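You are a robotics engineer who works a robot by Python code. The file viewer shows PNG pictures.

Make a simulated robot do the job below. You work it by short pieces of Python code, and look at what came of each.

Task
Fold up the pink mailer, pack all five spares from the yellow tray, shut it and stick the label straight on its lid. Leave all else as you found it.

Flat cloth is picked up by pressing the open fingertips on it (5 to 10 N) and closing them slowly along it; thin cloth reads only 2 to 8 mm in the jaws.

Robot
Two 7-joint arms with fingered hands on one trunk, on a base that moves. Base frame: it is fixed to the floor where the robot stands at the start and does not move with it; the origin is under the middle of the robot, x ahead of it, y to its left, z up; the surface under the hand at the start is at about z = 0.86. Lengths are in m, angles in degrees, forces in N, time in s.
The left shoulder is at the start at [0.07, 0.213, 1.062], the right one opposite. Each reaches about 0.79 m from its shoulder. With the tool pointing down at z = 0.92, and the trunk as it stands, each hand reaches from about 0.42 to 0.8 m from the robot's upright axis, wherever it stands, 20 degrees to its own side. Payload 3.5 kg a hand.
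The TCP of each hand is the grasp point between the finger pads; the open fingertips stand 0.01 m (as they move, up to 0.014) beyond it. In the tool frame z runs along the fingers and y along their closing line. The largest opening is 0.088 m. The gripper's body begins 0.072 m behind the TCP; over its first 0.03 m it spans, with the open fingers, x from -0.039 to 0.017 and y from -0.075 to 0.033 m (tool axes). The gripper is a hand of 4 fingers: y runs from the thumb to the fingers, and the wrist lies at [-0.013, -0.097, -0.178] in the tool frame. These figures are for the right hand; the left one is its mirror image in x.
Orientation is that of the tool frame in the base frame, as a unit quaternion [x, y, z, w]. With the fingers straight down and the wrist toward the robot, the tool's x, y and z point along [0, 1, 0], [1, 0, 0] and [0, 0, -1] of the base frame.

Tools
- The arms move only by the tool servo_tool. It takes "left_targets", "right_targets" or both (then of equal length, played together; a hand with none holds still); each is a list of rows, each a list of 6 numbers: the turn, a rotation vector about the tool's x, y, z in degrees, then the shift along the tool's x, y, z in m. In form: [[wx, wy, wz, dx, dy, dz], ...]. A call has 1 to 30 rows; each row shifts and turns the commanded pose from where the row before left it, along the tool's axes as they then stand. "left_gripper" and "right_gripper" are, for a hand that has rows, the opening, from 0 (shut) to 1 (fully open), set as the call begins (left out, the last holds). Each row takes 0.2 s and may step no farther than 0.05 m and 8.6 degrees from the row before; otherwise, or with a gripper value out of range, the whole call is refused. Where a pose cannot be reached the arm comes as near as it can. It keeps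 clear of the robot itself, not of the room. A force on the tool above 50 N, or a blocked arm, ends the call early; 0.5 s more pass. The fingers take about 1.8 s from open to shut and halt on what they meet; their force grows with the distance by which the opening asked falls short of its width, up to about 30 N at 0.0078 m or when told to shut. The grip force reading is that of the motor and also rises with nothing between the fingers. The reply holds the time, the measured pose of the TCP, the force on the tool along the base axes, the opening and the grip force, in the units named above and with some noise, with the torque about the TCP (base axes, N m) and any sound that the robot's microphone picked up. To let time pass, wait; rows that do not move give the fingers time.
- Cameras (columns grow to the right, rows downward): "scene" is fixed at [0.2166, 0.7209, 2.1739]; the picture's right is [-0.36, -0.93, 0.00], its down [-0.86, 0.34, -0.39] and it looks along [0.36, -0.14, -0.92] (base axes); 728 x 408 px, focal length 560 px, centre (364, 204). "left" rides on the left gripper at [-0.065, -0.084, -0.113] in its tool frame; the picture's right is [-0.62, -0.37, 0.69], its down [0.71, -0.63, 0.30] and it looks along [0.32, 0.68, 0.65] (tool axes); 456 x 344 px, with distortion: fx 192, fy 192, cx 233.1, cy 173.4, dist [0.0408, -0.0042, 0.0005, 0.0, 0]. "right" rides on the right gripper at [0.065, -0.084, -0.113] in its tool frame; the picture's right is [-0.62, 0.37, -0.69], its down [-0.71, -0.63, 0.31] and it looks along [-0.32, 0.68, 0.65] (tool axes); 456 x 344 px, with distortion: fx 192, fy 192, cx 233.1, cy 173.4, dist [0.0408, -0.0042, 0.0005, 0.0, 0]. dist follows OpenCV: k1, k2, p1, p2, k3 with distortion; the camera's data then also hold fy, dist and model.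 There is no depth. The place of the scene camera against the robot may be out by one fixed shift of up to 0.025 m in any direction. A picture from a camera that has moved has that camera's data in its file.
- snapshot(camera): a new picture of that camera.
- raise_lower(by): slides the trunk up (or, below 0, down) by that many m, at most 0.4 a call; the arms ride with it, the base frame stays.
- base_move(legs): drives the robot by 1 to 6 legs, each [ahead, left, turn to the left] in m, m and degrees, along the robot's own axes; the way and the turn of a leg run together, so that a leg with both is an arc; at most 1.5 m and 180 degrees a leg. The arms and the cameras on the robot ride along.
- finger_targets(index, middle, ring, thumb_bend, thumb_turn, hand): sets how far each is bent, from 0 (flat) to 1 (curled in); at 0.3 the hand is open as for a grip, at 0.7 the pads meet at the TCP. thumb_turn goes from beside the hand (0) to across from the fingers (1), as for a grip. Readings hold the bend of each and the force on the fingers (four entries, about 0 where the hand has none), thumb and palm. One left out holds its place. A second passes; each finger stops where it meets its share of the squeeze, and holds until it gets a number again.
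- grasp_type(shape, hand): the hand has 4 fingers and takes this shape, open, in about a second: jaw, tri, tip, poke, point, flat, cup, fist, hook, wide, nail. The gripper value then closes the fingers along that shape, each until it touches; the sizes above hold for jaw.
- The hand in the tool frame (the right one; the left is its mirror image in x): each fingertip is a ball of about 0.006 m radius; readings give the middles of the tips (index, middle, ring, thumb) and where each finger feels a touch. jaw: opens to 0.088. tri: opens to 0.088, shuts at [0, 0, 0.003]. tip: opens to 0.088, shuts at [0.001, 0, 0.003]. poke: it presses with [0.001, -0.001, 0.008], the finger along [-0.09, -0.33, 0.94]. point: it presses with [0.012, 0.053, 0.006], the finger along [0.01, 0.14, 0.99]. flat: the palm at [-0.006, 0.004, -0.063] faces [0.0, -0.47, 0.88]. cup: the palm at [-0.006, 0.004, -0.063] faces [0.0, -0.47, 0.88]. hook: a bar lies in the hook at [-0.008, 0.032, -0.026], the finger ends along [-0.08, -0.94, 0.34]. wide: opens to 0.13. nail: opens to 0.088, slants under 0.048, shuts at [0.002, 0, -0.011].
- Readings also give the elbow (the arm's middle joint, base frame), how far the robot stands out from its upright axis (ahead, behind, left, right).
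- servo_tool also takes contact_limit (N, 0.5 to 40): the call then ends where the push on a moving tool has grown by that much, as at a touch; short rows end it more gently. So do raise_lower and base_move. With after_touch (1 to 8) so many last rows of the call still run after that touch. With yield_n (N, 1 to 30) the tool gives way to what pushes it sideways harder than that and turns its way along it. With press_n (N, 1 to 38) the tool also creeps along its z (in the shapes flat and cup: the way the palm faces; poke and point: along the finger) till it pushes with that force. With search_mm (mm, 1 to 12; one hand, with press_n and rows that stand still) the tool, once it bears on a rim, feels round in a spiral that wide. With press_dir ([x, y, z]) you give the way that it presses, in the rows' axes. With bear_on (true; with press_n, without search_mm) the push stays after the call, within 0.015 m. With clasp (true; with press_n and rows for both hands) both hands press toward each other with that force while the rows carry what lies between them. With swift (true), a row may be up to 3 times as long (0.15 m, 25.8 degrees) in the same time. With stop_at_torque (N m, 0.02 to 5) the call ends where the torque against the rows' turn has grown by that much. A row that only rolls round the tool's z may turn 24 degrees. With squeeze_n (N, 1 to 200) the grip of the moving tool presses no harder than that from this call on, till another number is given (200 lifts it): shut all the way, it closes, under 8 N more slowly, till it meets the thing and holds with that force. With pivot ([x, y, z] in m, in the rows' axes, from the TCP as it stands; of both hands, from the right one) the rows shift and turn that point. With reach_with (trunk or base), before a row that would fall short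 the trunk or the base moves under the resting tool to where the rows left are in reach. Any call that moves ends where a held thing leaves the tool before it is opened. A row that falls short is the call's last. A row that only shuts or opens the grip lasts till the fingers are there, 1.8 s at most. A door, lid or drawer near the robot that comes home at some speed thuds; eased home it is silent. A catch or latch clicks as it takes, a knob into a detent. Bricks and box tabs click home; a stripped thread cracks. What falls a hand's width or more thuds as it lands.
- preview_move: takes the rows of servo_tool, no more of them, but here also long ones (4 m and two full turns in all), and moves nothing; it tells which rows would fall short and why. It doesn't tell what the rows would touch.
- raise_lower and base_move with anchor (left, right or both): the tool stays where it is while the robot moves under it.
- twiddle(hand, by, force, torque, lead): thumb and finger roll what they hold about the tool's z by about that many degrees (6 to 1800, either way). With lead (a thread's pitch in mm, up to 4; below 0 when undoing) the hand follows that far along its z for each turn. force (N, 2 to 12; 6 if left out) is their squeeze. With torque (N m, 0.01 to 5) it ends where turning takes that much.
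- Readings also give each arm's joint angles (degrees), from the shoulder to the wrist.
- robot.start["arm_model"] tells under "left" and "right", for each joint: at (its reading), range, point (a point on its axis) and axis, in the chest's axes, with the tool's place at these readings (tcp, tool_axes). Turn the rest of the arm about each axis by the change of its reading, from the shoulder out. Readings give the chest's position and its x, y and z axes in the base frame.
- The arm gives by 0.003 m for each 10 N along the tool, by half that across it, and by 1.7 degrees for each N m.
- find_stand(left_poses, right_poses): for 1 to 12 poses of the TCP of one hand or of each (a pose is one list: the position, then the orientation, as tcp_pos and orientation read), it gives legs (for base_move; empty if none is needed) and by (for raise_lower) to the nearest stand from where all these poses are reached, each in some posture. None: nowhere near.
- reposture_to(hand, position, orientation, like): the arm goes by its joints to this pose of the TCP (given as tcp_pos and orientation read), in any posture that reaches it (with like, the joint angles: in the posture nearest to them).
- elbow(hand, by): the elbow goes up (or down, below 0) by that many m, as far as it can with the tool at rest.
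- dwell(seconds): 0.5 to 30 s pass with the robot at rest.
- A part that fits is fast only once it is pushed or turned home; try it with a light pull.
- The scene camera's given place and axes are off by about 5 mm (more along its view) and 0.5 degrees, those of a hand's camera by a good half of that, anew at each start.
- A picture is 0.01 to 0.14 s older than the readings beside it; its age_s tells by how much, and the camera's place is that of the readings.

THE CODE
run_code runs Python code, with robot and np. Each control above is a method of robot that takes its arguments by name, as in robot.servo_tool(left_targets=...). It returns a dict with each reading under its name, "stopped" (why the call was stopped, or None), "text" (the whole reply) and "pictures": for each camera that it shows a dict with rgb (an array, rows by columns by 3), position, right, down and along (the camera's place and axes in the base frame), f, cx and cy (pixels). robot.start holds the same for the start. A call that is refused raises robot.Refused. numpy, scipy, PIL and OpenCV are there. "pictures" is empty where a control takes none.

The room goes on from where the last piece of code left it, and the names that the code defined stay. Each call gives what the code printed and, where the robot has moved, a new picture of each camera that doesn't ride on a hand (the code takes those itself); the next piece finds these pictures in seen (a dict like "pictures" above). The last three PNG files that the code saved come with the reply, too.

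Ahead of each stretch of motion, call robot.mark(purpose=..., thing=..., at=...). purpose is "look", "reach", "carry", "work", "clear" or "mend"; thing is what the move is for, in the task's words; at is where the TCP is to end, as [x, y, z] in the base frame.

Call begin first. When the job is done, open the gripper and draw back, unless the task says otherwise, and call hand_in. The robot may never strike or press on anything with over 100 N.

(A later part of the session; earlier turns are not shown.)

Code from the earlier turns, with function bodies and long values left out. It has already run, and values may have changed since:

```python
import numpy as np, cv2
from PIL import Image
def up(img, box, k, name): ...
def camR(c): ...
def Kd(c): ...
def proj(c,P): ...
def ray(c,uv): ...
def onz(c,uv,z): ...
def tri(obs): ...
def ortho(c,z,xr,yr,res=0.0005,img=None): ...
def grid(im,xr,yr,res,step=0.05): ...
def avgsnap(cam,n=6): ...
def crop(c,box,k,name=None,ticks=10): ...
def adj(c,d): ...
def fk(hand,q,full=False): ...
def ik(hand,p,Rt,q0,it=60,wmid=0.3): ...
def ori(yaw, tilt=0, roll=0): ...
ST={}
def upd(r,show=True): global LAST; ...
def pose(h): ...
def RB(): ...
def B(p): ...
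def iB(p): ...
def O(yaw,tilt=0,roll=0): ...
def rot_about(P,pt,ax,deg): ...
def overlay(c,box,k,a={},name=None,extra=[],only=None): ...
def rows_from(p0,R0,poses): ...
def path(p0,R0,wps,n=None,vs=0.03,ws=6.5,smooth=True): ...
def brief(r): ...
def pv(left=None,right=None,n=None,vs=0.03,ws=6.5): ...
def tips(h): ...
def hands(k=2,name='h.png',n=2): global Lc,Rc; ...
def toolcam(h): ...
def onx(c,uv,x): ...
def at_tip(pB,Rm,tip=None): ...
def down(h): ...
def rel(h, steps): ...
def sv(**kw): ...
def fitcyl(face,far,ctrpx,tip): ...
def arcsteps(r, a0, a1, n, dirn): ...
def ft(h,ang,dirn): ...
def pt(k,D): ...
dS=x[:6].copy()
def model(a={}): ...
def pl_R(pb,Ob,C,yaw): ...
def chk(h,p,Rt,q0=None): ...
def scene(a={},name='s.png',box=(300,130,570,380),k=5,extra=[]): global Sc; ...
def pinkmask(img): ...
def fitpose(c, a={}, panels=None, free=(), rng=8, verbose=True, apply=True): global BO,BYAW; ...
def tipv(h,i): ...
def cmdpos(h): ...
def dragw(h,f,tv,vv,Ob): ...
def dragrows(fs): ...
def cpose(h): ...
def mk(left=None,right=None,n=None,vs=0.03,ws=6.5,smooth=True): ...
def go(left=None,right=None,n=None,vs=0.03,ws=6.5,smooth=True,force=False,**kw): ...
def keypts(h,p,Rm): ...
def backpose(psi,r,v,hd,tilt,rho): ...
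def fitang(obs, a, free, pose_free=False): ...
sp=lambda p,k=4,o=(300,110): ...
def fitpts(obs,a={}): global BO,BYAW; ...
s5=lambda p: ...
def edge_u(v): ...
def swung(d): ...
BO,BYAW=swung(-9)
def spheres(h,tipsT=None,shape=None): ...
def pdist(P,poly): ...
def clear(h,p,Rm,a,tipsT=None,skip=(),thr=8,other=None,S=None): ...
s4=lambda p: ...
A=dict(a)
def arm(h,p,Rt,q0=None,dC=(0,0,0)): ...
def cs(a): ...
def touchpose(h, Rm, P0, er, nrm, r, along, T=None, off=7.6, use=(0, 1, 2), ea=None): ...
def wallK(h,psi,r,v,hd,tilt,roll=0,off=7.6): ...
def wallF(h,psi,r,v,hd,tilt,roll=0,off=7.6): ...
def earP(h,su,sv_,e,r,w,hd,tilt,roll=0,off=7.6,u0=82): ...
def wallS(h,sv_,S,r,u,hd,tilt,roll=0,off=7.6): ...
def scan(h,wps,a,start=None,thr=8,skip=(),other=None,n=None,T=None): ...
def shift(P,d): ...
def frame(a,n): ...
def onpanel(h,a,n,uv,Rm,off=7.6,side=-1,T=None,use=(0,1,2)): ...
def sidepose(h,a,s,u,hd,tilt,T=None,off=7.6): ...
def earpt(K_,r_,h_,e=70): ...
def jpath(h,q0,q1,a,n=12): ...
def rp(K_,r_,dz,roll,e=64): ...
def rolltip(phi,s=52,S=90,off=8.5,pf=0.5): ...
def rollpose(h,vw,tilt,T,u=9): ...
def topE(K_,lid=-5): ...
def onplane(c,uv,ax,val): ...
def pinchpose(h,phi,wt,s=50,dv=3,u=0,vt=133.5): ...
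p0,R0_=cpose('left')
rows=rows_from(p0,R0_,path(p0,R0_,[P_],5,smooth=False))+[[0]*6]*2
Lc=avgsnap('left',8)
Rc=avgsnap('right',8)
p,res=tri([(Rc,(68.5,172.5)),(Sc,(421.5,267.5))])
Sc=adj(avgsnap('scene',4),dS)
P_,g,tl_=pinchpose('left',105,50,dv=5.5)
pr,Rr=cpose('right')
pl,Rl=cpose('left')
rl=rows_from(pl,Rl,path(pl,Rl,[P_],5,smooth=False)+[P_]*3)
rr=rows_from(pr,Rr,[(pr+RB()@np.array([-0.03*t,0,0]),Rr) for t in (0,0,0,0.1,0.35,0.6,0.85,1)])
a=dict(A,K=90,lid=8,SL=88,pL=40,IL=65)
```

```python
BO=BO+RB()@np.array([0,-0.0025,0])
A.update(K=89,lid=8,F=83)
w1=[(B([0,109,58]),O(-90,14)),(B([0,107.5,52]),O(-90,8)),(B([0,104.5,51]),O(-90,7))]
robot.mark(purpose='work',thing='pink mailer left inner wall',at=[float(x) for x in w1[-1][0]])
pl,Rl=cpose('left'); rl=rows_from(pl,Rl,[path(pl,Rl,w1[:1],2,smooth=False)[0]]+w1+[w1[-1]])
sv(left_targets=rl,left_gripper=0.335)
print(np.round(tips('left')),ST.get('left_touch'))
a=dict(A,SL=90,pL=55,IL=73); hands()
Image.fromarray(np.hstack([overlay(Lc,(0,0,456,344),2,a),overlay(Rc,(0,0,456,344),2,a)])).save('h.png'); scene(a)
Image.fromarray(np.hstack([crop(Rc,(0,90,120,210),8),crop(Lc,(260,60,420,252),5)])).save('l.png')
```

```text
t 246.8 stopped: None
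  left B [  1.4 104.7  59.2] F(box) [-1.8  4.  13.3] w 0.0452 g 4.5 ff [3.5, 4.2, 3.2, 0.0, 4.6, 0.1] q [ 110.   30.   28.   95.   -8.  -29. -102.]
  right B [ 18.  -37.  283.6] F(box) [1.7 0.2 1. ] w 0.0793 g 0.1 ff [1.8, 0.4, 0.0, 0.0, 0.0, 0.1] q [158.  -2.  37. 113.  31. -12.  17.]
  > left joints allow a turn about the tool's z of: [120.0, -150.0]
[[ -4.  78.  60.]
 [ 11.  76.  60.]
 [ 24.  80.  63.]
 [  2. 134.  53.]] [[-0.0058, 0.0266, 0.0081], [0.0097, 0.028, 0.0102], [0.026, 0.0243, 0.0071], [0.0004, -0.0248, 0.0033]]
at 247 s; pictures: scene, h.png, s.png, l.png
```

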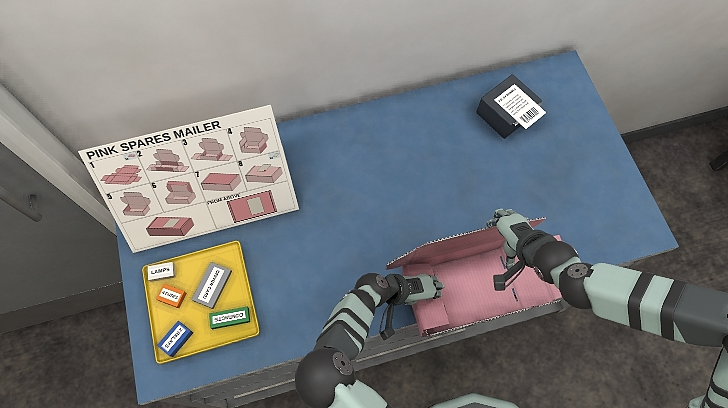

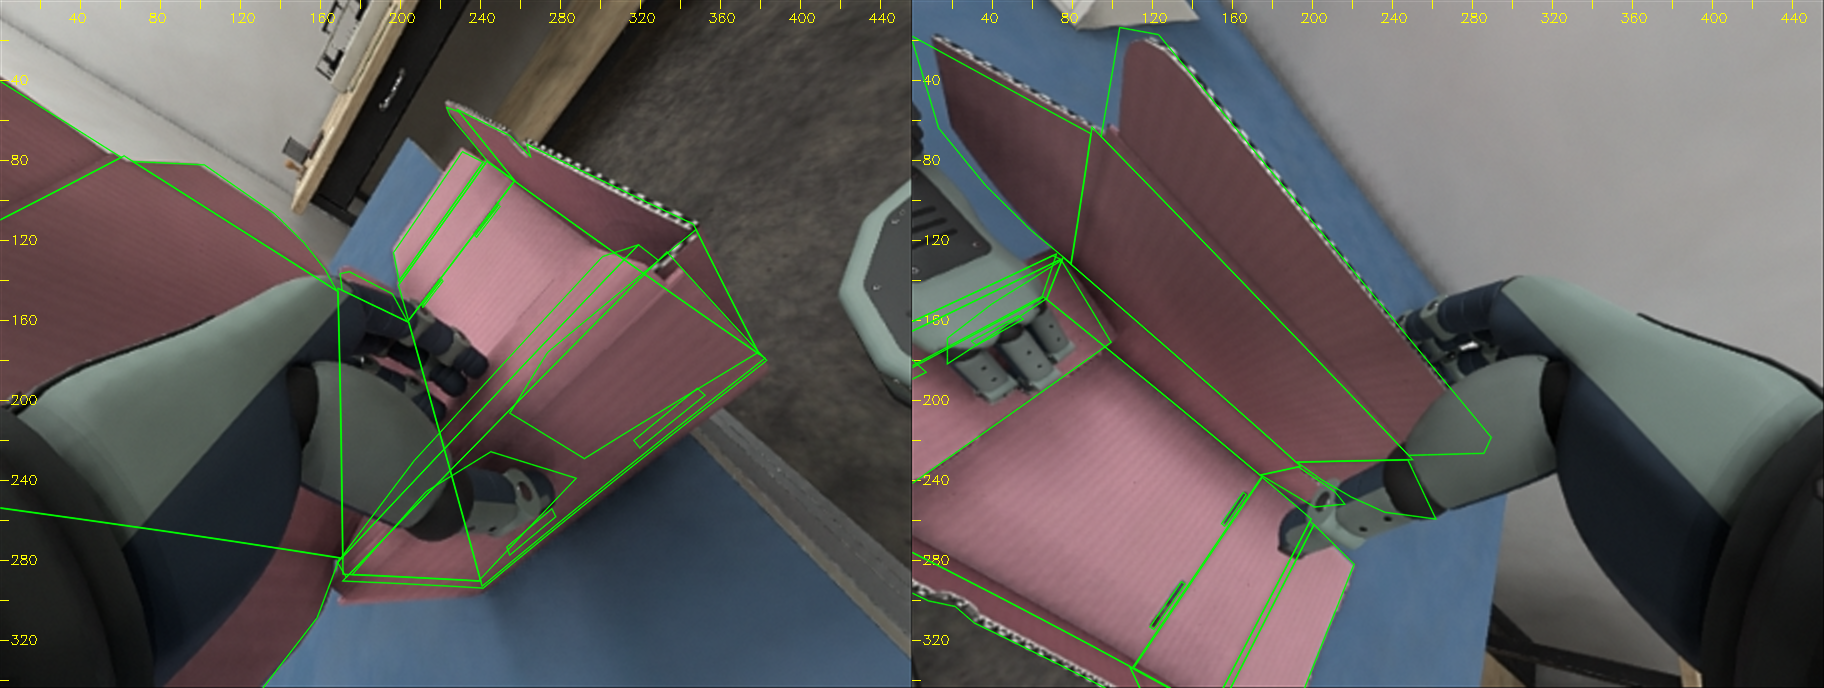

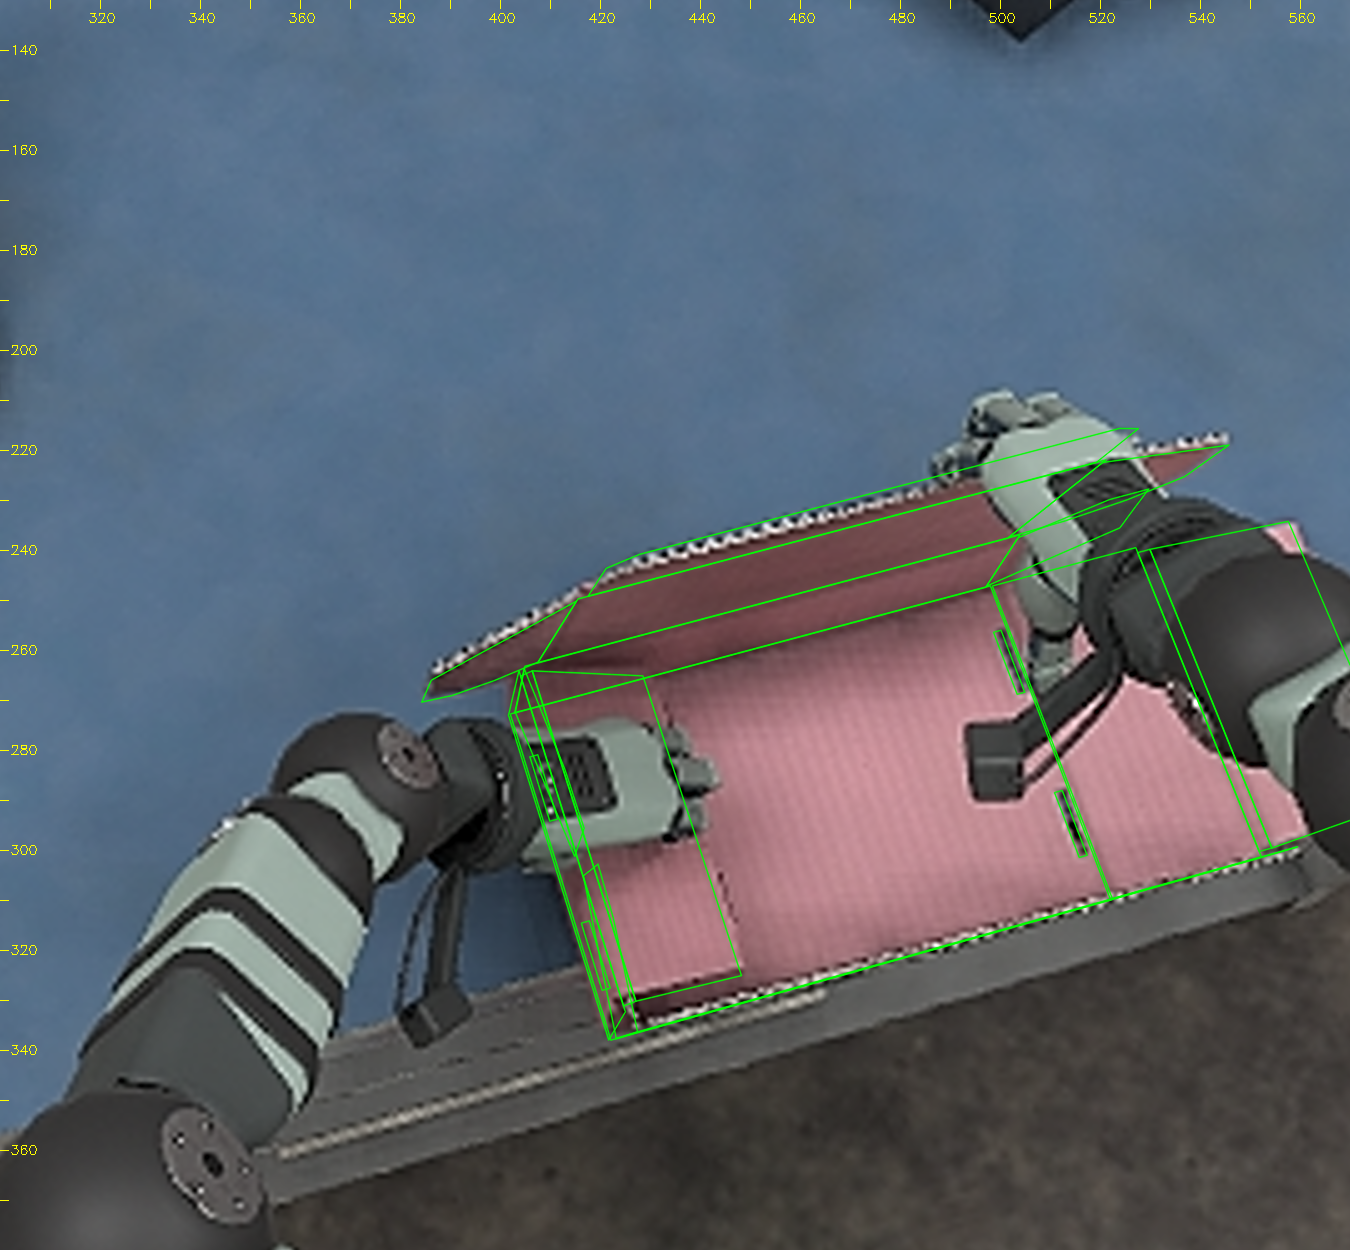

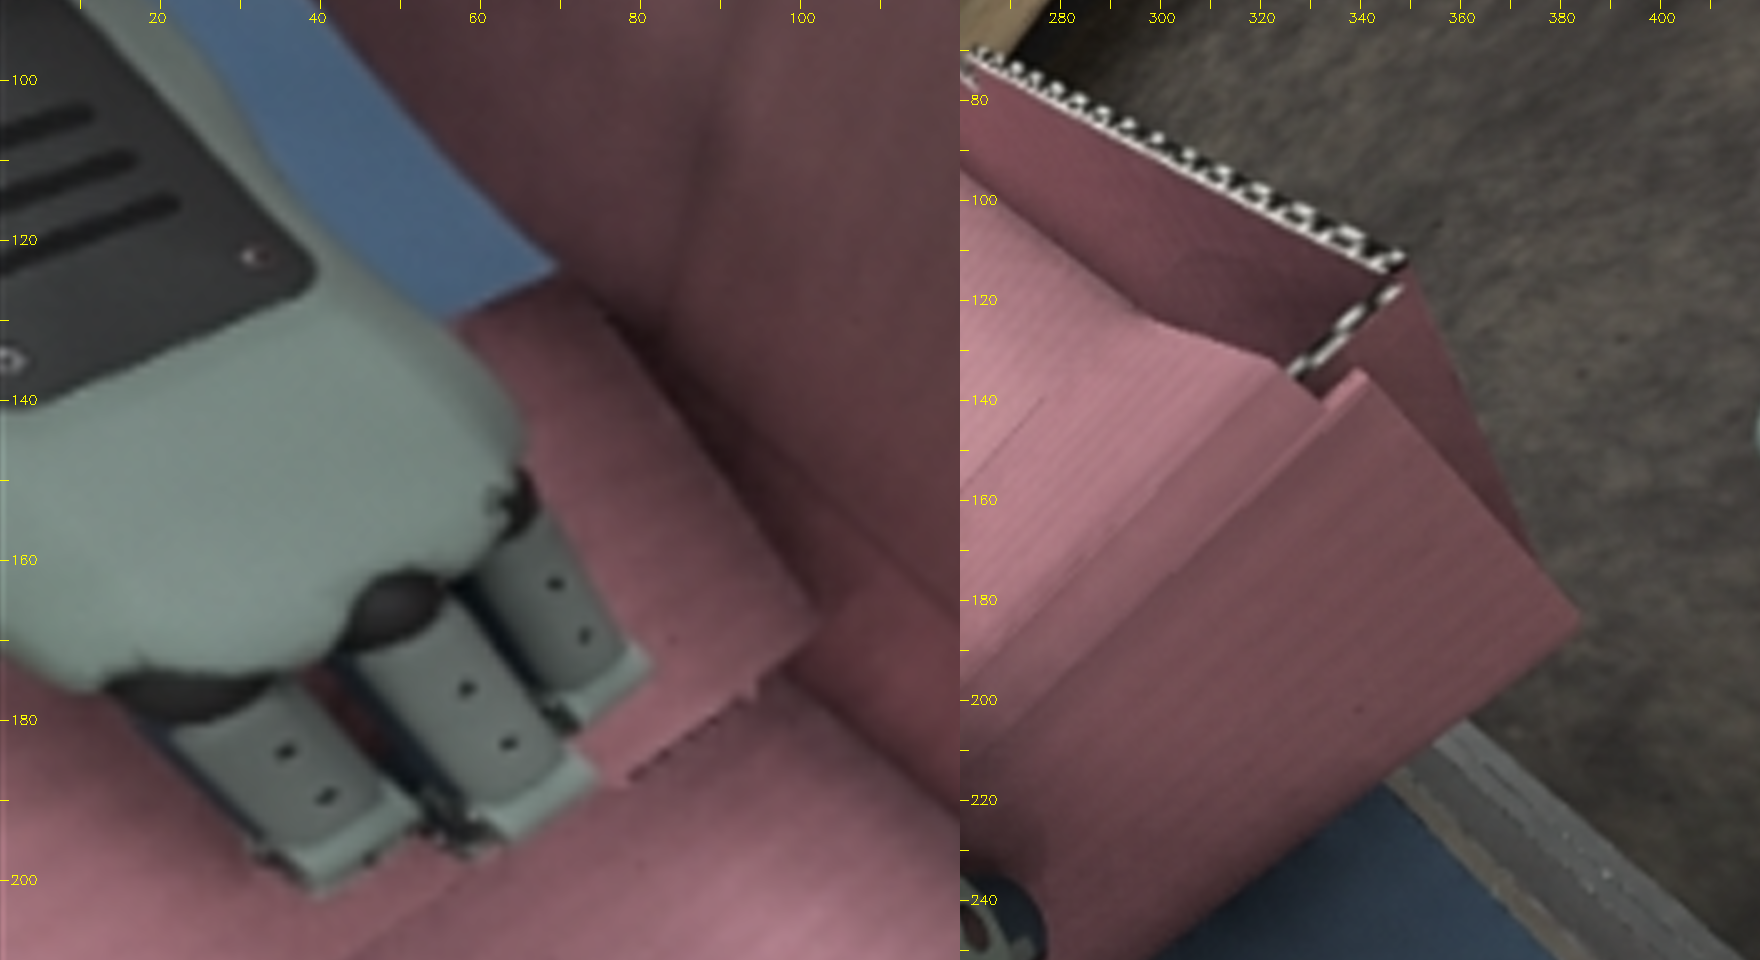

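```python
pl,Rl=cpose('left'); print(iB(pl))
w1=[(pl+RB()@np.array([0,-0.003,0.002]),Rl),(pl+RB()@np.array([0,-0.006,0.002]),Rl)]
robot.mark(purpose='work',thing='pink mailer left outer wall (press it in)',at=[float(x) for x in w1[-1][0]])
sv(left_targets=rows_from(pl,Rl,w1)+[[0]*6]*2)
print(np.round(tips('left')),ST.get('left_touch'),np.round(np.array(ST['left_mean force'])@RB(),1))
a=dict(A,SL=90,pL=55,IL=68); hands()
Image.fromarray(np.hstack([overlay(Lc,(0,0,456,344),2,a),overlay(Rc,(0,0,456,344),2,a)])).save('h.png'); scene(a)
Image.fromarray(np.hstack([crop(Lc,(290,90,386,186),10),crop(Lc,(130,250,226,346),10)])).save('l.png')
```

```text
[ -0.4087 104.3184  51.3354]
t 248.0 stopped: None
  left B [ 0.4 99.4 59. ] F(box) [-0.4  6.4  9.5] w 0.0448 g 4.5 ff [1.9, 2.7, 3.5, 0.1, 7.5, 0.1] q [ 110.   29.   28.   95.   -7.  -29. -101.]
  right B [ 18.  -36.9 283.5] F(box) [1.6 0.2 1.3] w 0.0785 g 0.1 ff [1.6, 0.1, 0.0, 0.0, 0.0, 0.0] q [158.  -2.  37. 113.  31. -12.  17.]
  > left joints allow a turn about the tool's z of: [120.0, -150.0]
[[ -5.  73.  59.]
 [  9.  71.  60.]
 [ 23.  75.  63.]
 [ -0. 130.  53.]] [[-0.0051, 0.0247, 0.0067], [0.0119, 0.028, 0.0099], [0.0266, 0.0237, 0.0065], [-0.0001, -0.0272, 0.0019]] [-0.7  6.1  9.9]
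at 248 s; pictures: scene, h.png, s.png, l.png
```

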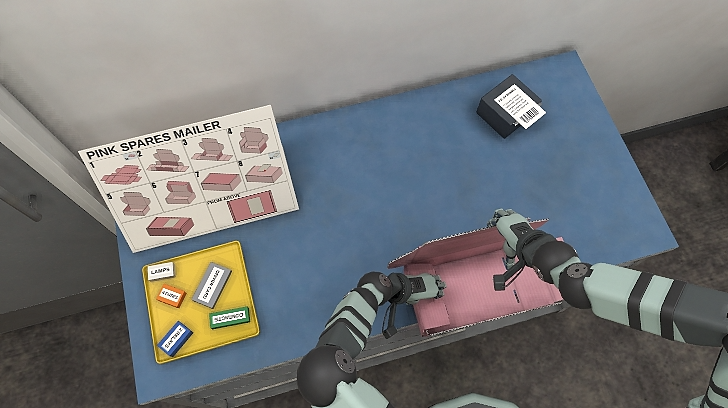

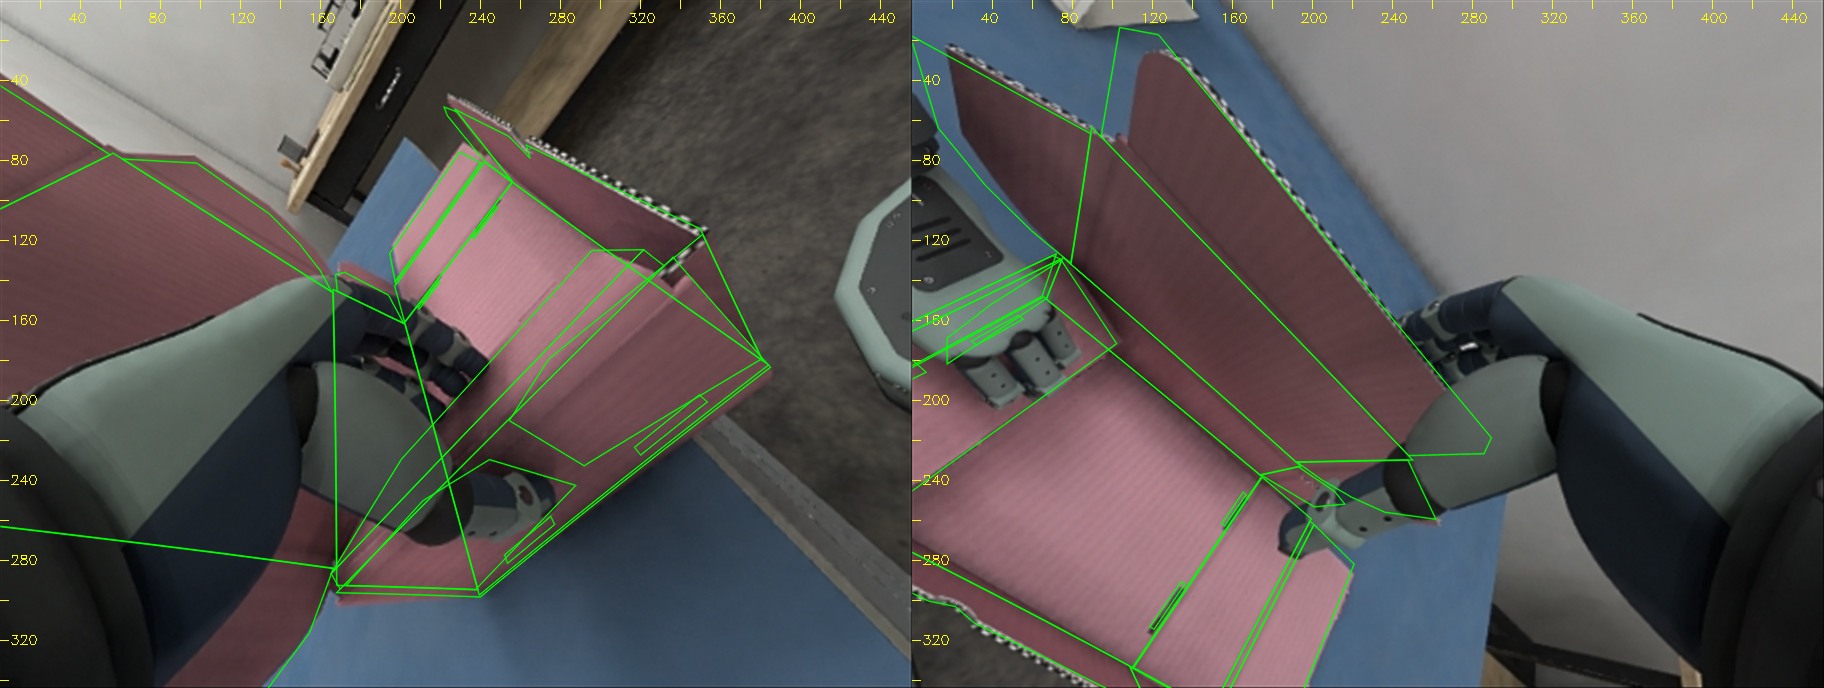

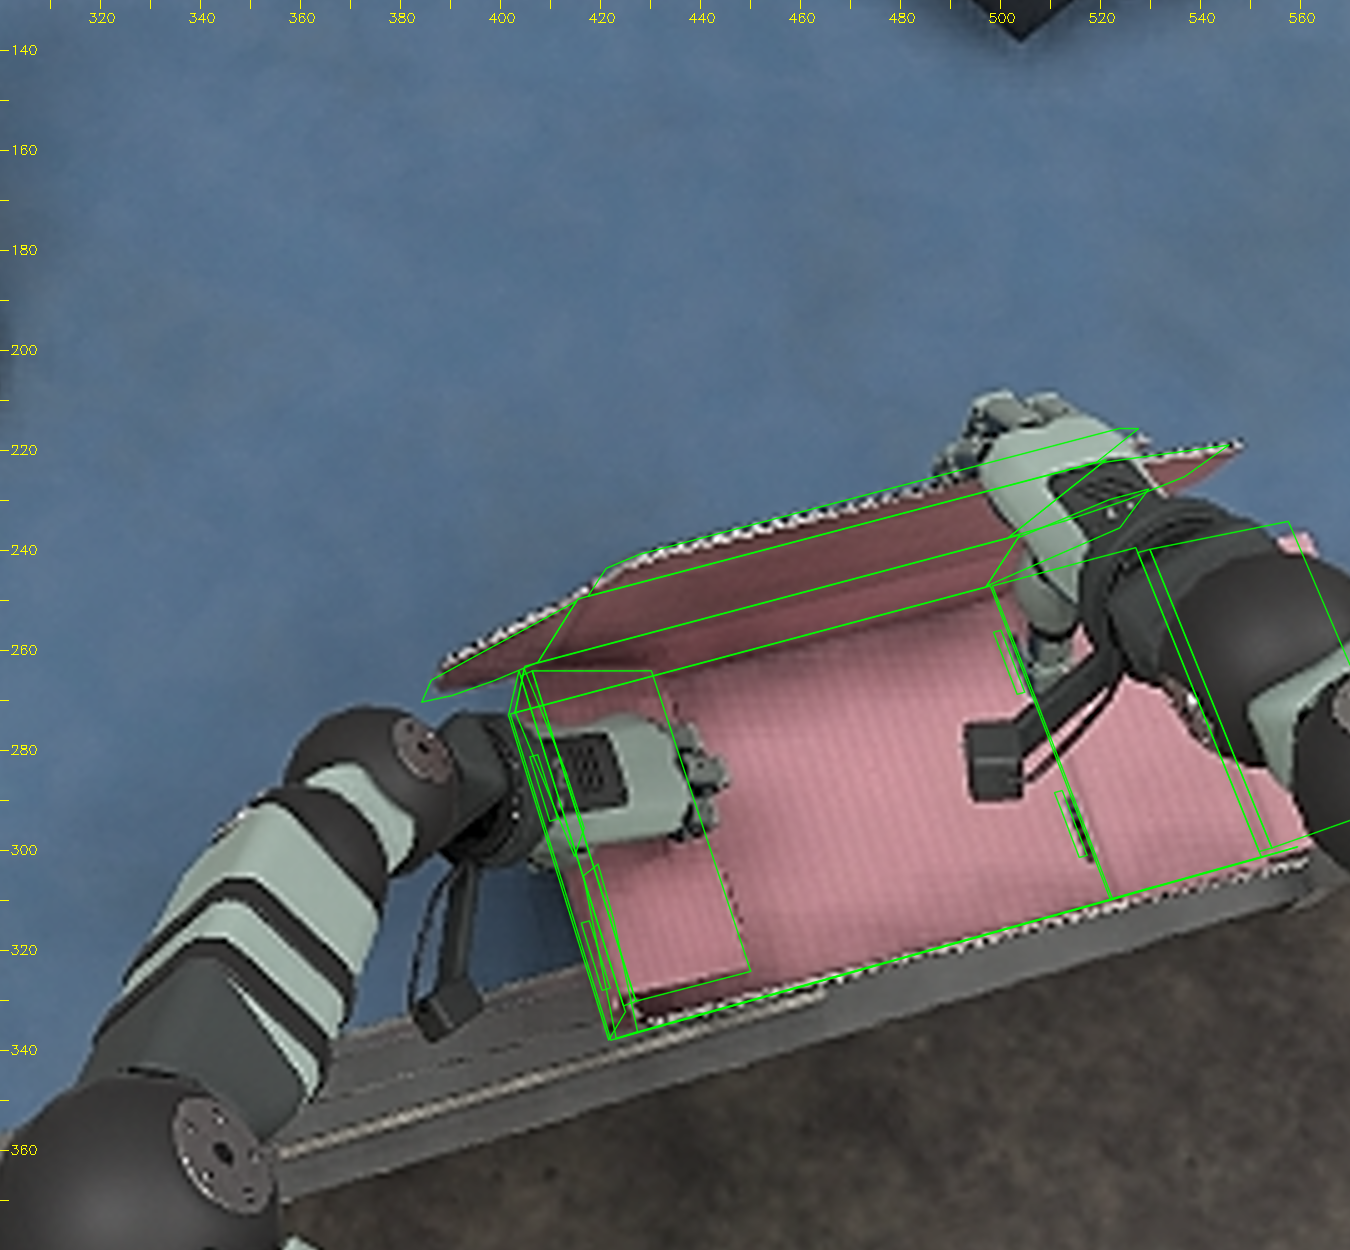

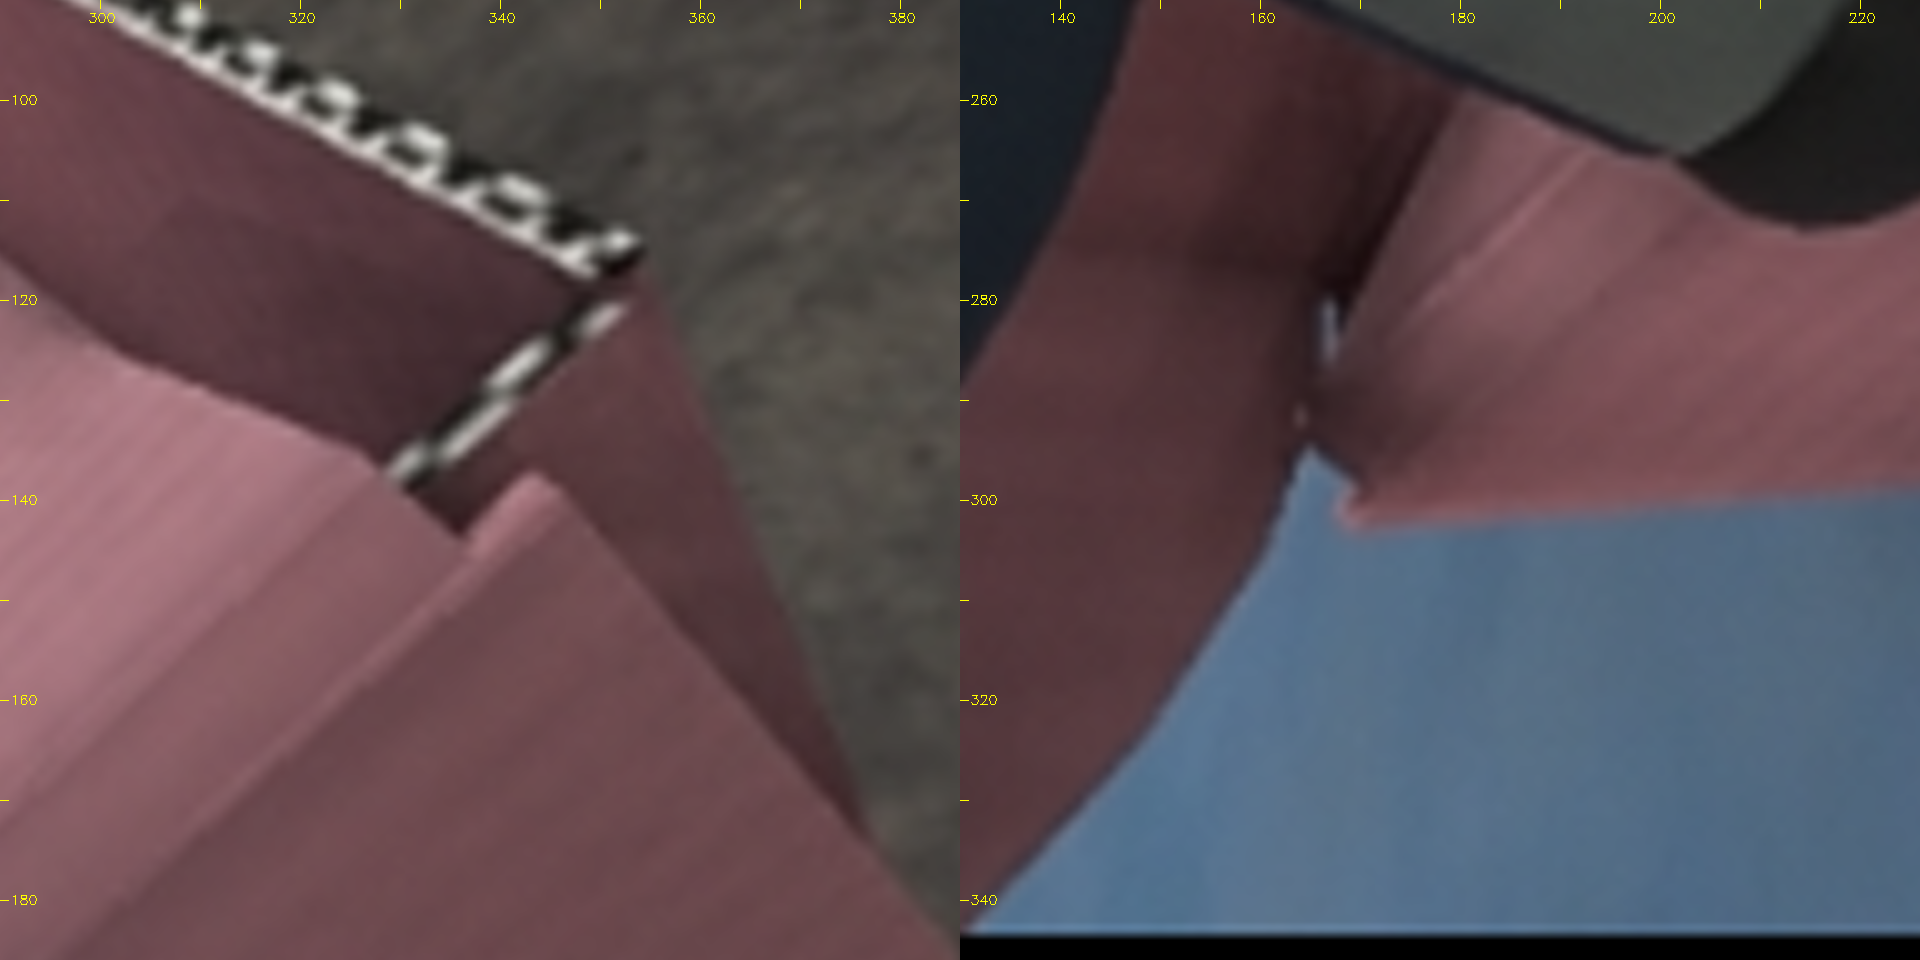

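```python
import inspect
hands(); scene(A)
```

```text
at 248 s; pictures: h.png, s.png
```

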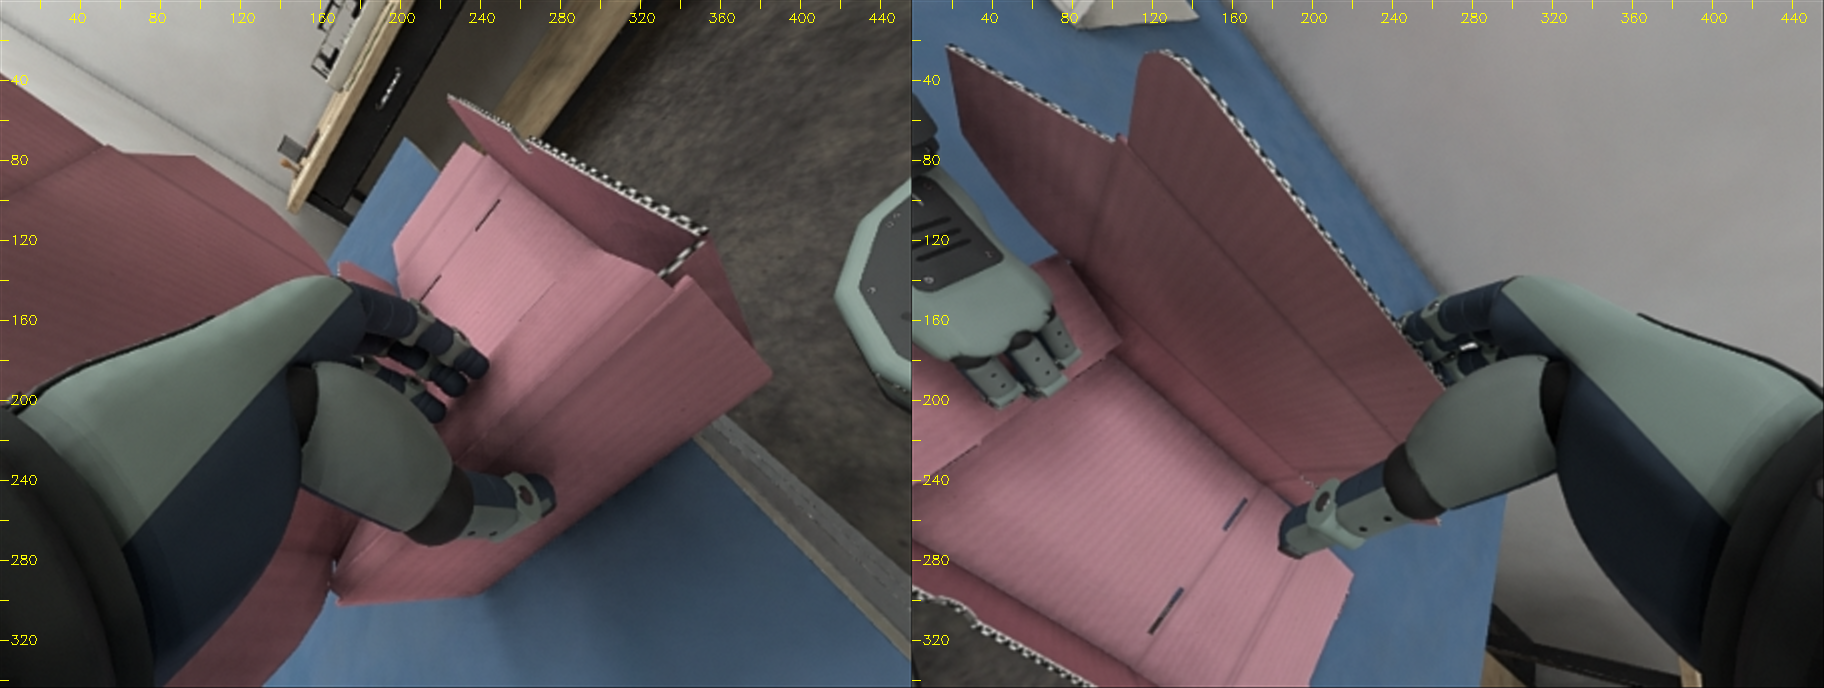

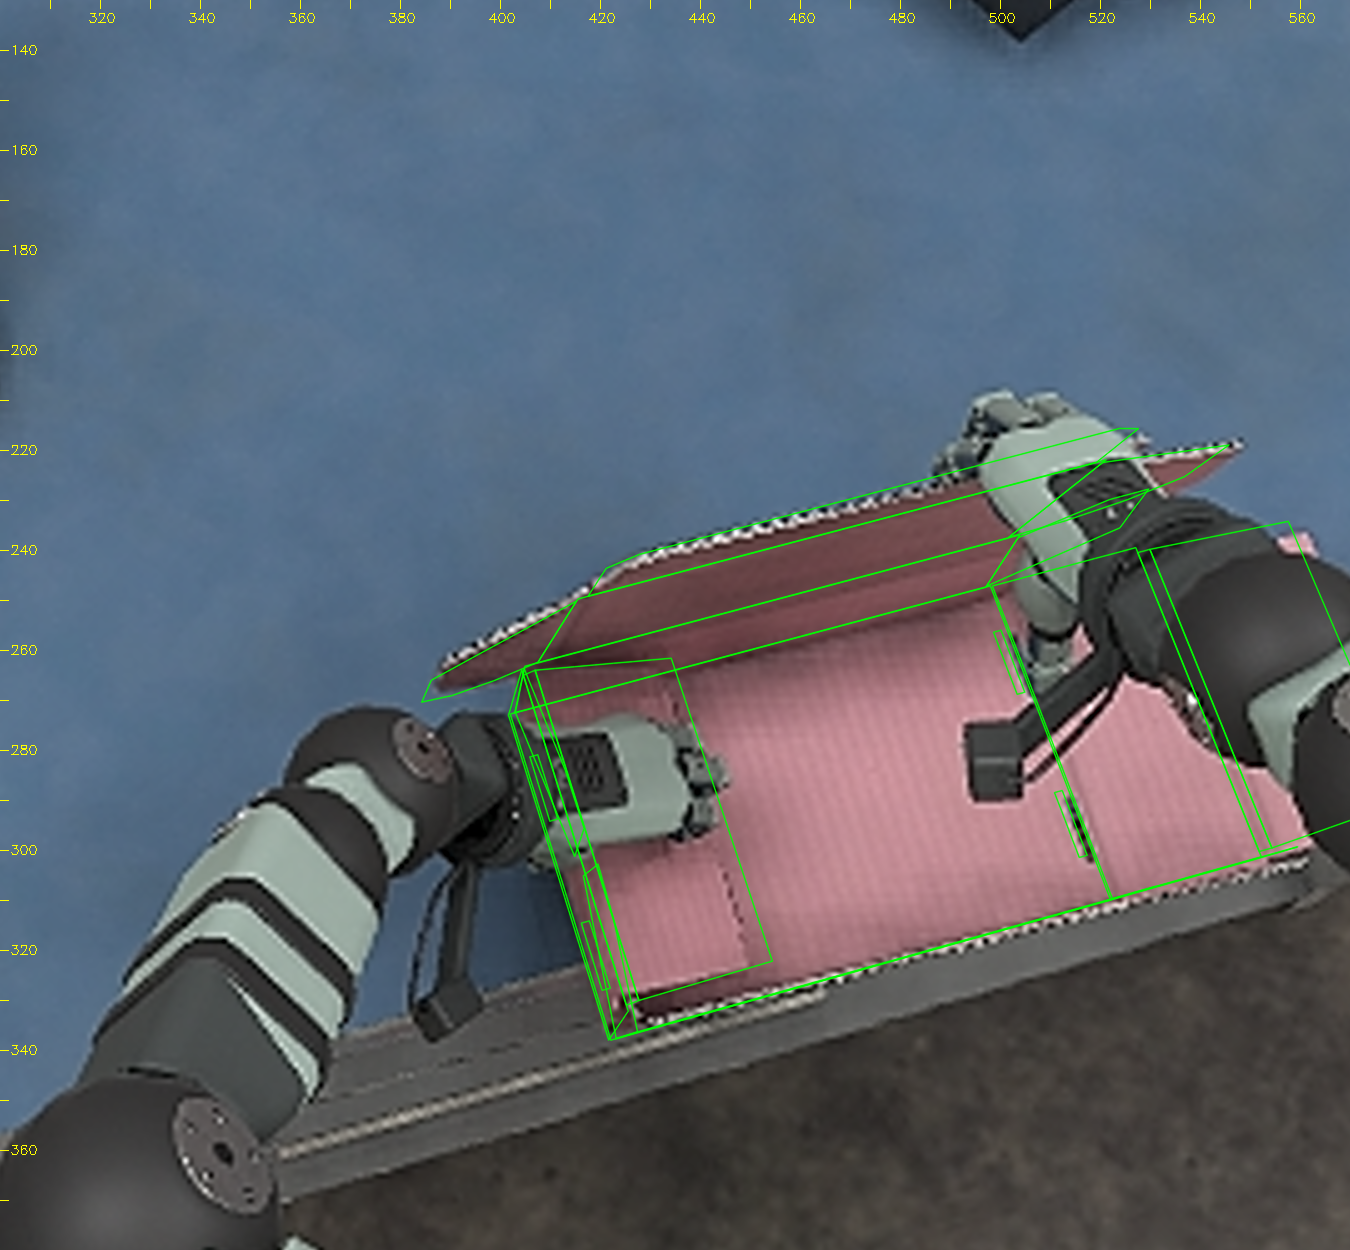

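```python
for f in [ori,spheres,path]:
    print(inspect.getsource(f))
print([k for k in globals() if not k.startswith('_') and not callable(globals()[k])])
Lc=avgsnap('left',6); Rc=avgsnap('right',6)
Image.fromarray(np.hstack([crop(Lc,(130,230,230,330),8),crop(Lc,(300,100,400,200),8)])).save('z.png')
A['SL']=90; A['pL']=55; A['IL']=68
Image.fromarray(np.hstack([overlay(Lc,(100,40,420,344),3,A),overlay(Rc,(0,40,320,344),3,A)])).save('o.png')
print(LAST['text'])
```

```text
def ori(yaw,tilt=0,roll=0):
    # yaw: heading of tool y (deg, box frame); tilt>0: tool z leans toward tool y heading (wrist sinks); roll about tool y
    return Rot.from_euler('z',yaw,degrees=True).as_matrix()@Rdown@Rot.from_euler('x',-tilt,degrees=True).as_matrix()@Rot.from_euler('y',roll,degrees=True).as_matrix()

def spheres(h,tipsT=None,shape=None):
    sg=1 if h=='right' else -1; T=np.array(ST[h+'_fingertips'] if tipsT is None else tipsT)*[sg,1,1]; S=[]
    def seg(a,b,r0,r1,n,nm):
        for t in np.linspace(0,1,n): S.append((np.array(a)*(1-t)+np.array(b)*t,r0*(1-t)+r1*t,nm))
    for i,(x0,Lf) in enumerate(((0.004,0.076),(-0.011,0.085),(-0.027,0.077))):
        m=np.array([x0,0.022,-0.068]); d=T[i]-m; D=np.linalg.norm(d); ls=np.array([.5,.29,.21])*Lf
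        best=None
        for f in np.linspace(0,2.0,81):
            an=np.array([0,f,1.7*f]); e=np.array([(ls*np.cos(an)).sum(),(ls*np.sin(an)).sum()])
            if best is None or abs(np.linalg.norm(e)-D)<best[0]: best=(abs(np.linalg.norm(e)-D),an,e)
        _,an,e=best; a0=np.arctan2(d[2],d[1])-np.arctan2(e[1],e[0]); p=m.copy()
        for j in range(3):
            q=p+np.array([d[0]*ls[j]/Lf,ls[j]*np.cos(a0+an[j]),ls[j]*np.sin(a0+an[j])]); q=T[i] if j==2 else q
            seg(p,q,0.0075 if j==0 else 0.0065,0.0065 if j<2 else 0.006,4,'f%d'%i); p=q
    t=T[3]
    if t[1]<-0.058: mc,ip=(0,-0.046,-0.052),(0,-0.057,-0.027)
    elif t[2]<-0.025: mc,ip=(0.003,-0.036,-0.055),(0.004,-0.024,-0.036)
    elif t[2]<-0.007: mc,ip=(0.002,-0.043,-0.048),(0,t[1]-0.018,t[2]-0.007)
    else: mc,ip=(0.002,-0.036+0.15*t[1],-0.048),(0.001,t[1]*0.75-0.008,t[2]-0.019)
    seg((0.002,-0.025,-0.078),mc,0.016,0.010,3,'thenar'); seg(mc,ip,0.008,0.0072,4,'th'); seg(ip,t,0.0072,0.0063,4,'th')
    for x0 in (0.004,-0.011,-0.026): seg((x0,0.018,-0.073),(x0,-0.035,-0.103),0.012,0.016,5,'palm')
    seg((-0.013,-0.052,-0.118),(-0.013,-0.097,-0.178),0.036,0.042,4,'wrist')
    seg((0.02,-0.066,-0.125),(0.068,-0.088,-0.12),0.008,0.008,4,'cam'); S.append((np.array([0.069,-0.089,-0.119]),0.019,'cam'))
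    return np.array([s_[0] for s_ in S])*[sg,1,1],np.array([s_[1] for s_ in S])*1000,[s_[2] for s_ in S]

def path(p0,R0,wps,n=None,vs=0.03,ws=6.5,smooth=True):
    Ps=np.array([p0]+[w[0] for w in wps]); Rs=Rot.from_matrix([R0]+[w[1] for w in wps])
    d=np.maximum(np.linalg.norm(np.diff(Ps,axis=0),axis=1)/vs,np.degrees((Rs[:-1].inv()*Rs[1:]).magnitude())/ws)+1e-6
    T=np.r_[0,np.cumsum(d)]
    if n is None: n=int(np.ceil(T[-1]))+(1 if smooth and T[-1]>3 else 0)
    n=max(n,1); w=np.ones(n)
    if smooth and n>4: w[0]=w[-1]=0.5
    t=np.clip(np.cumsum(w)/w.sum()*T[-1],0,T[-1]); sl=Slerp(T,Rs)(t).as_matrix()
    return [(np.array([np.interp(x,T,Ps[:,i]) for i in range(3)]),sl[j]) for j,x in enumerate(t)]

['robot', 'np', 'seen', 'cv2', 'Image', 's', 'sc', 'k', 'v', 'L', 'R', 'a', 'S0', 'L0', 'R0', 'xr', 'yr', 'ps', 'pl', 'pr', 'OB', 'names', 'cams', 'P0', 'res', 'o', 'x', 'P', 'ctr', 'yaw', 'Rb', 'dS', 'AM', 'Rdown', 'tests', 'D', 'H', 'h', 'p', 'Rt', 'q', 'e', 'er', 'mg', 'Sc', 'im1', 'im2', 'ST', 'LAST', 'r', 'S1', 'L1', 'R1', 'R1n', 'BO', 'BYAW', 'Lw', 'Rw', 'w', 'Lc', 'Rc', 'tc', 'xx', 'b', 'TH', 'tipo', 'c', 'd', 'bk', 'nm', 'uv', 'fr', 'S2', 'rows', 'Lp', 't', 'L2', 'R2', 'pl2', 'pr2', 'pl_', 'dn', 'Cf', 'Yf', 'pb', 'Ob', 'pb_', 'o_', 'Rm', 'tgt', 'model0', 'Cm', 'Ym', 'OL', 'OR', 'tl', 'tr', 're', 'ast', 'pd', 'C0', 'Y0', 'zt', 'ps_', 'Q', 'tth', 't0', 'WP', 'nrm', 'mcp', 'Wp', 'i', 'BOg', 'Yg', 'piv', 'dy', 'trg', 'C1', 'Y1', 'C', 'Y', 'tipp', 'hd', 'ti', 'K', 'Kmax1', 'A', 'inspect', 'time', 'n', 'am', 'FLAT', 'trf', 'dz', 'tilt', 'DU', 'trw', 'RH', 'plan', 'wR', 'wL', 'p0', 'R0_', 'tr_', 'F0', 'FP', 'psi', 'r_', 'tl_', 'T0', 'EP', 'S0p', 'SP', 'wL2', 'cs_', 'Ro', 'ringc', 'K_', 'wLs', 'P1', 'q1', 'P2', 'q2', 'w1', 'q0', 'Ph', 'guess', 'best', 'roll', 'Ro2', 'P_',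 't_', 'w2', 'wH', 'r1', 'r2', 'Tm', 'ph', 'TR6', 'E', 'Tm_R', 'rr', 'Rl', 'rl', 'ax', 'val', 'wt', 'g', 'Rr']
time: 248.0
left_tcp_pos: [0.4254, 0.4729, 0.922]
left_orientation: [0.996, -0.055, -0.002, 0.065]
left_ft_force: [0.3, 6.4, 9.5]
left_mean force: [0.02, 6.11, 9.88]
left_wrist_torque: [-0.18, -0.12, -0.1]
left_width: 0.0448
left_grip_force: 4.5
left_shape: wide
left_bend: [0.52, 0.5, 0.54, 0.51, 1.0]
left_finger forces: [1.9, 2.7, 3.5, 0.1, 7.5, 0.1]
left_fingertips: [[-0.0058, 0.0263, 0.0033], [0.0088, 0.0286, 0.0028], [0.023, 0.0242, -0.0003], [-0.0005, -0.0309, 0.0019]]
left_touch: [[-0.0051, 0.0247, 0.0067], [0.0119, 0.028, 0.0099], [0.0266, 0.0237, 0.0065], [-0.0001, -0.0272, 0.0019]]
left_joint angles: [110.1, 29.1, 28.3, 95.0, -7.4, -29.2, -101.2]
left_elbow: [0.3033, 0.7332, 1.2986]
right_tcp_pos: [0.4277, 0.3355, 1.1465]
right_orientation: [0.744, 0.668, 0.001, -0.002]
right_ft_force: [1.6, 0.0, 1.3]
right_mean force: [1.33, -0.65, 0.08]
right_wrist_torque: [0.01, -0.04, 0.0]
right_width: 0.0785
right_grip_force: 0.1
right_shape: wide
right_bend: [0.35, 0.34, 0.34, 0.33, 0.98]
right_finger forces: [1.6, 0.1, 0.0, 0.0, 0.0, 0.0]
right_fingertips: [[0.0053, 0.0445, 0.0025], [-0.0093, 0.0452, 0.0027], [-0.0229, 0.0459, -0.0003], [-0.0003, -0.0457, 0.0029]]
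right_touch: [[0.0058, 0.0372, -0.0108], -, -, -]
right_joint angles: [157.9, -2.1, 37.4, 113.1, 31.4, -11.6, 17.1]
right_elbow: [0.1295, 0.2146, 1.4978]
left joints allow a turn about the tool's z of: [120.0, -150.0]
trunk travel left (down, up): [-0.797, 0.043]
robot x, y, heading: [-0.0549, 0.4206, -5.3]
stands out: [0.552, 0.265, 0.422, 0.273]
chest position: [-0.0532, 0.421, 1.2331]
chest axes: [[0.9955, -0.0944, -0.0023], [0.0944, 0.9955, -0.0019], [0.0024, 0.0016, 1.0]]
at 248 s; pictures: z.png, o.png
```

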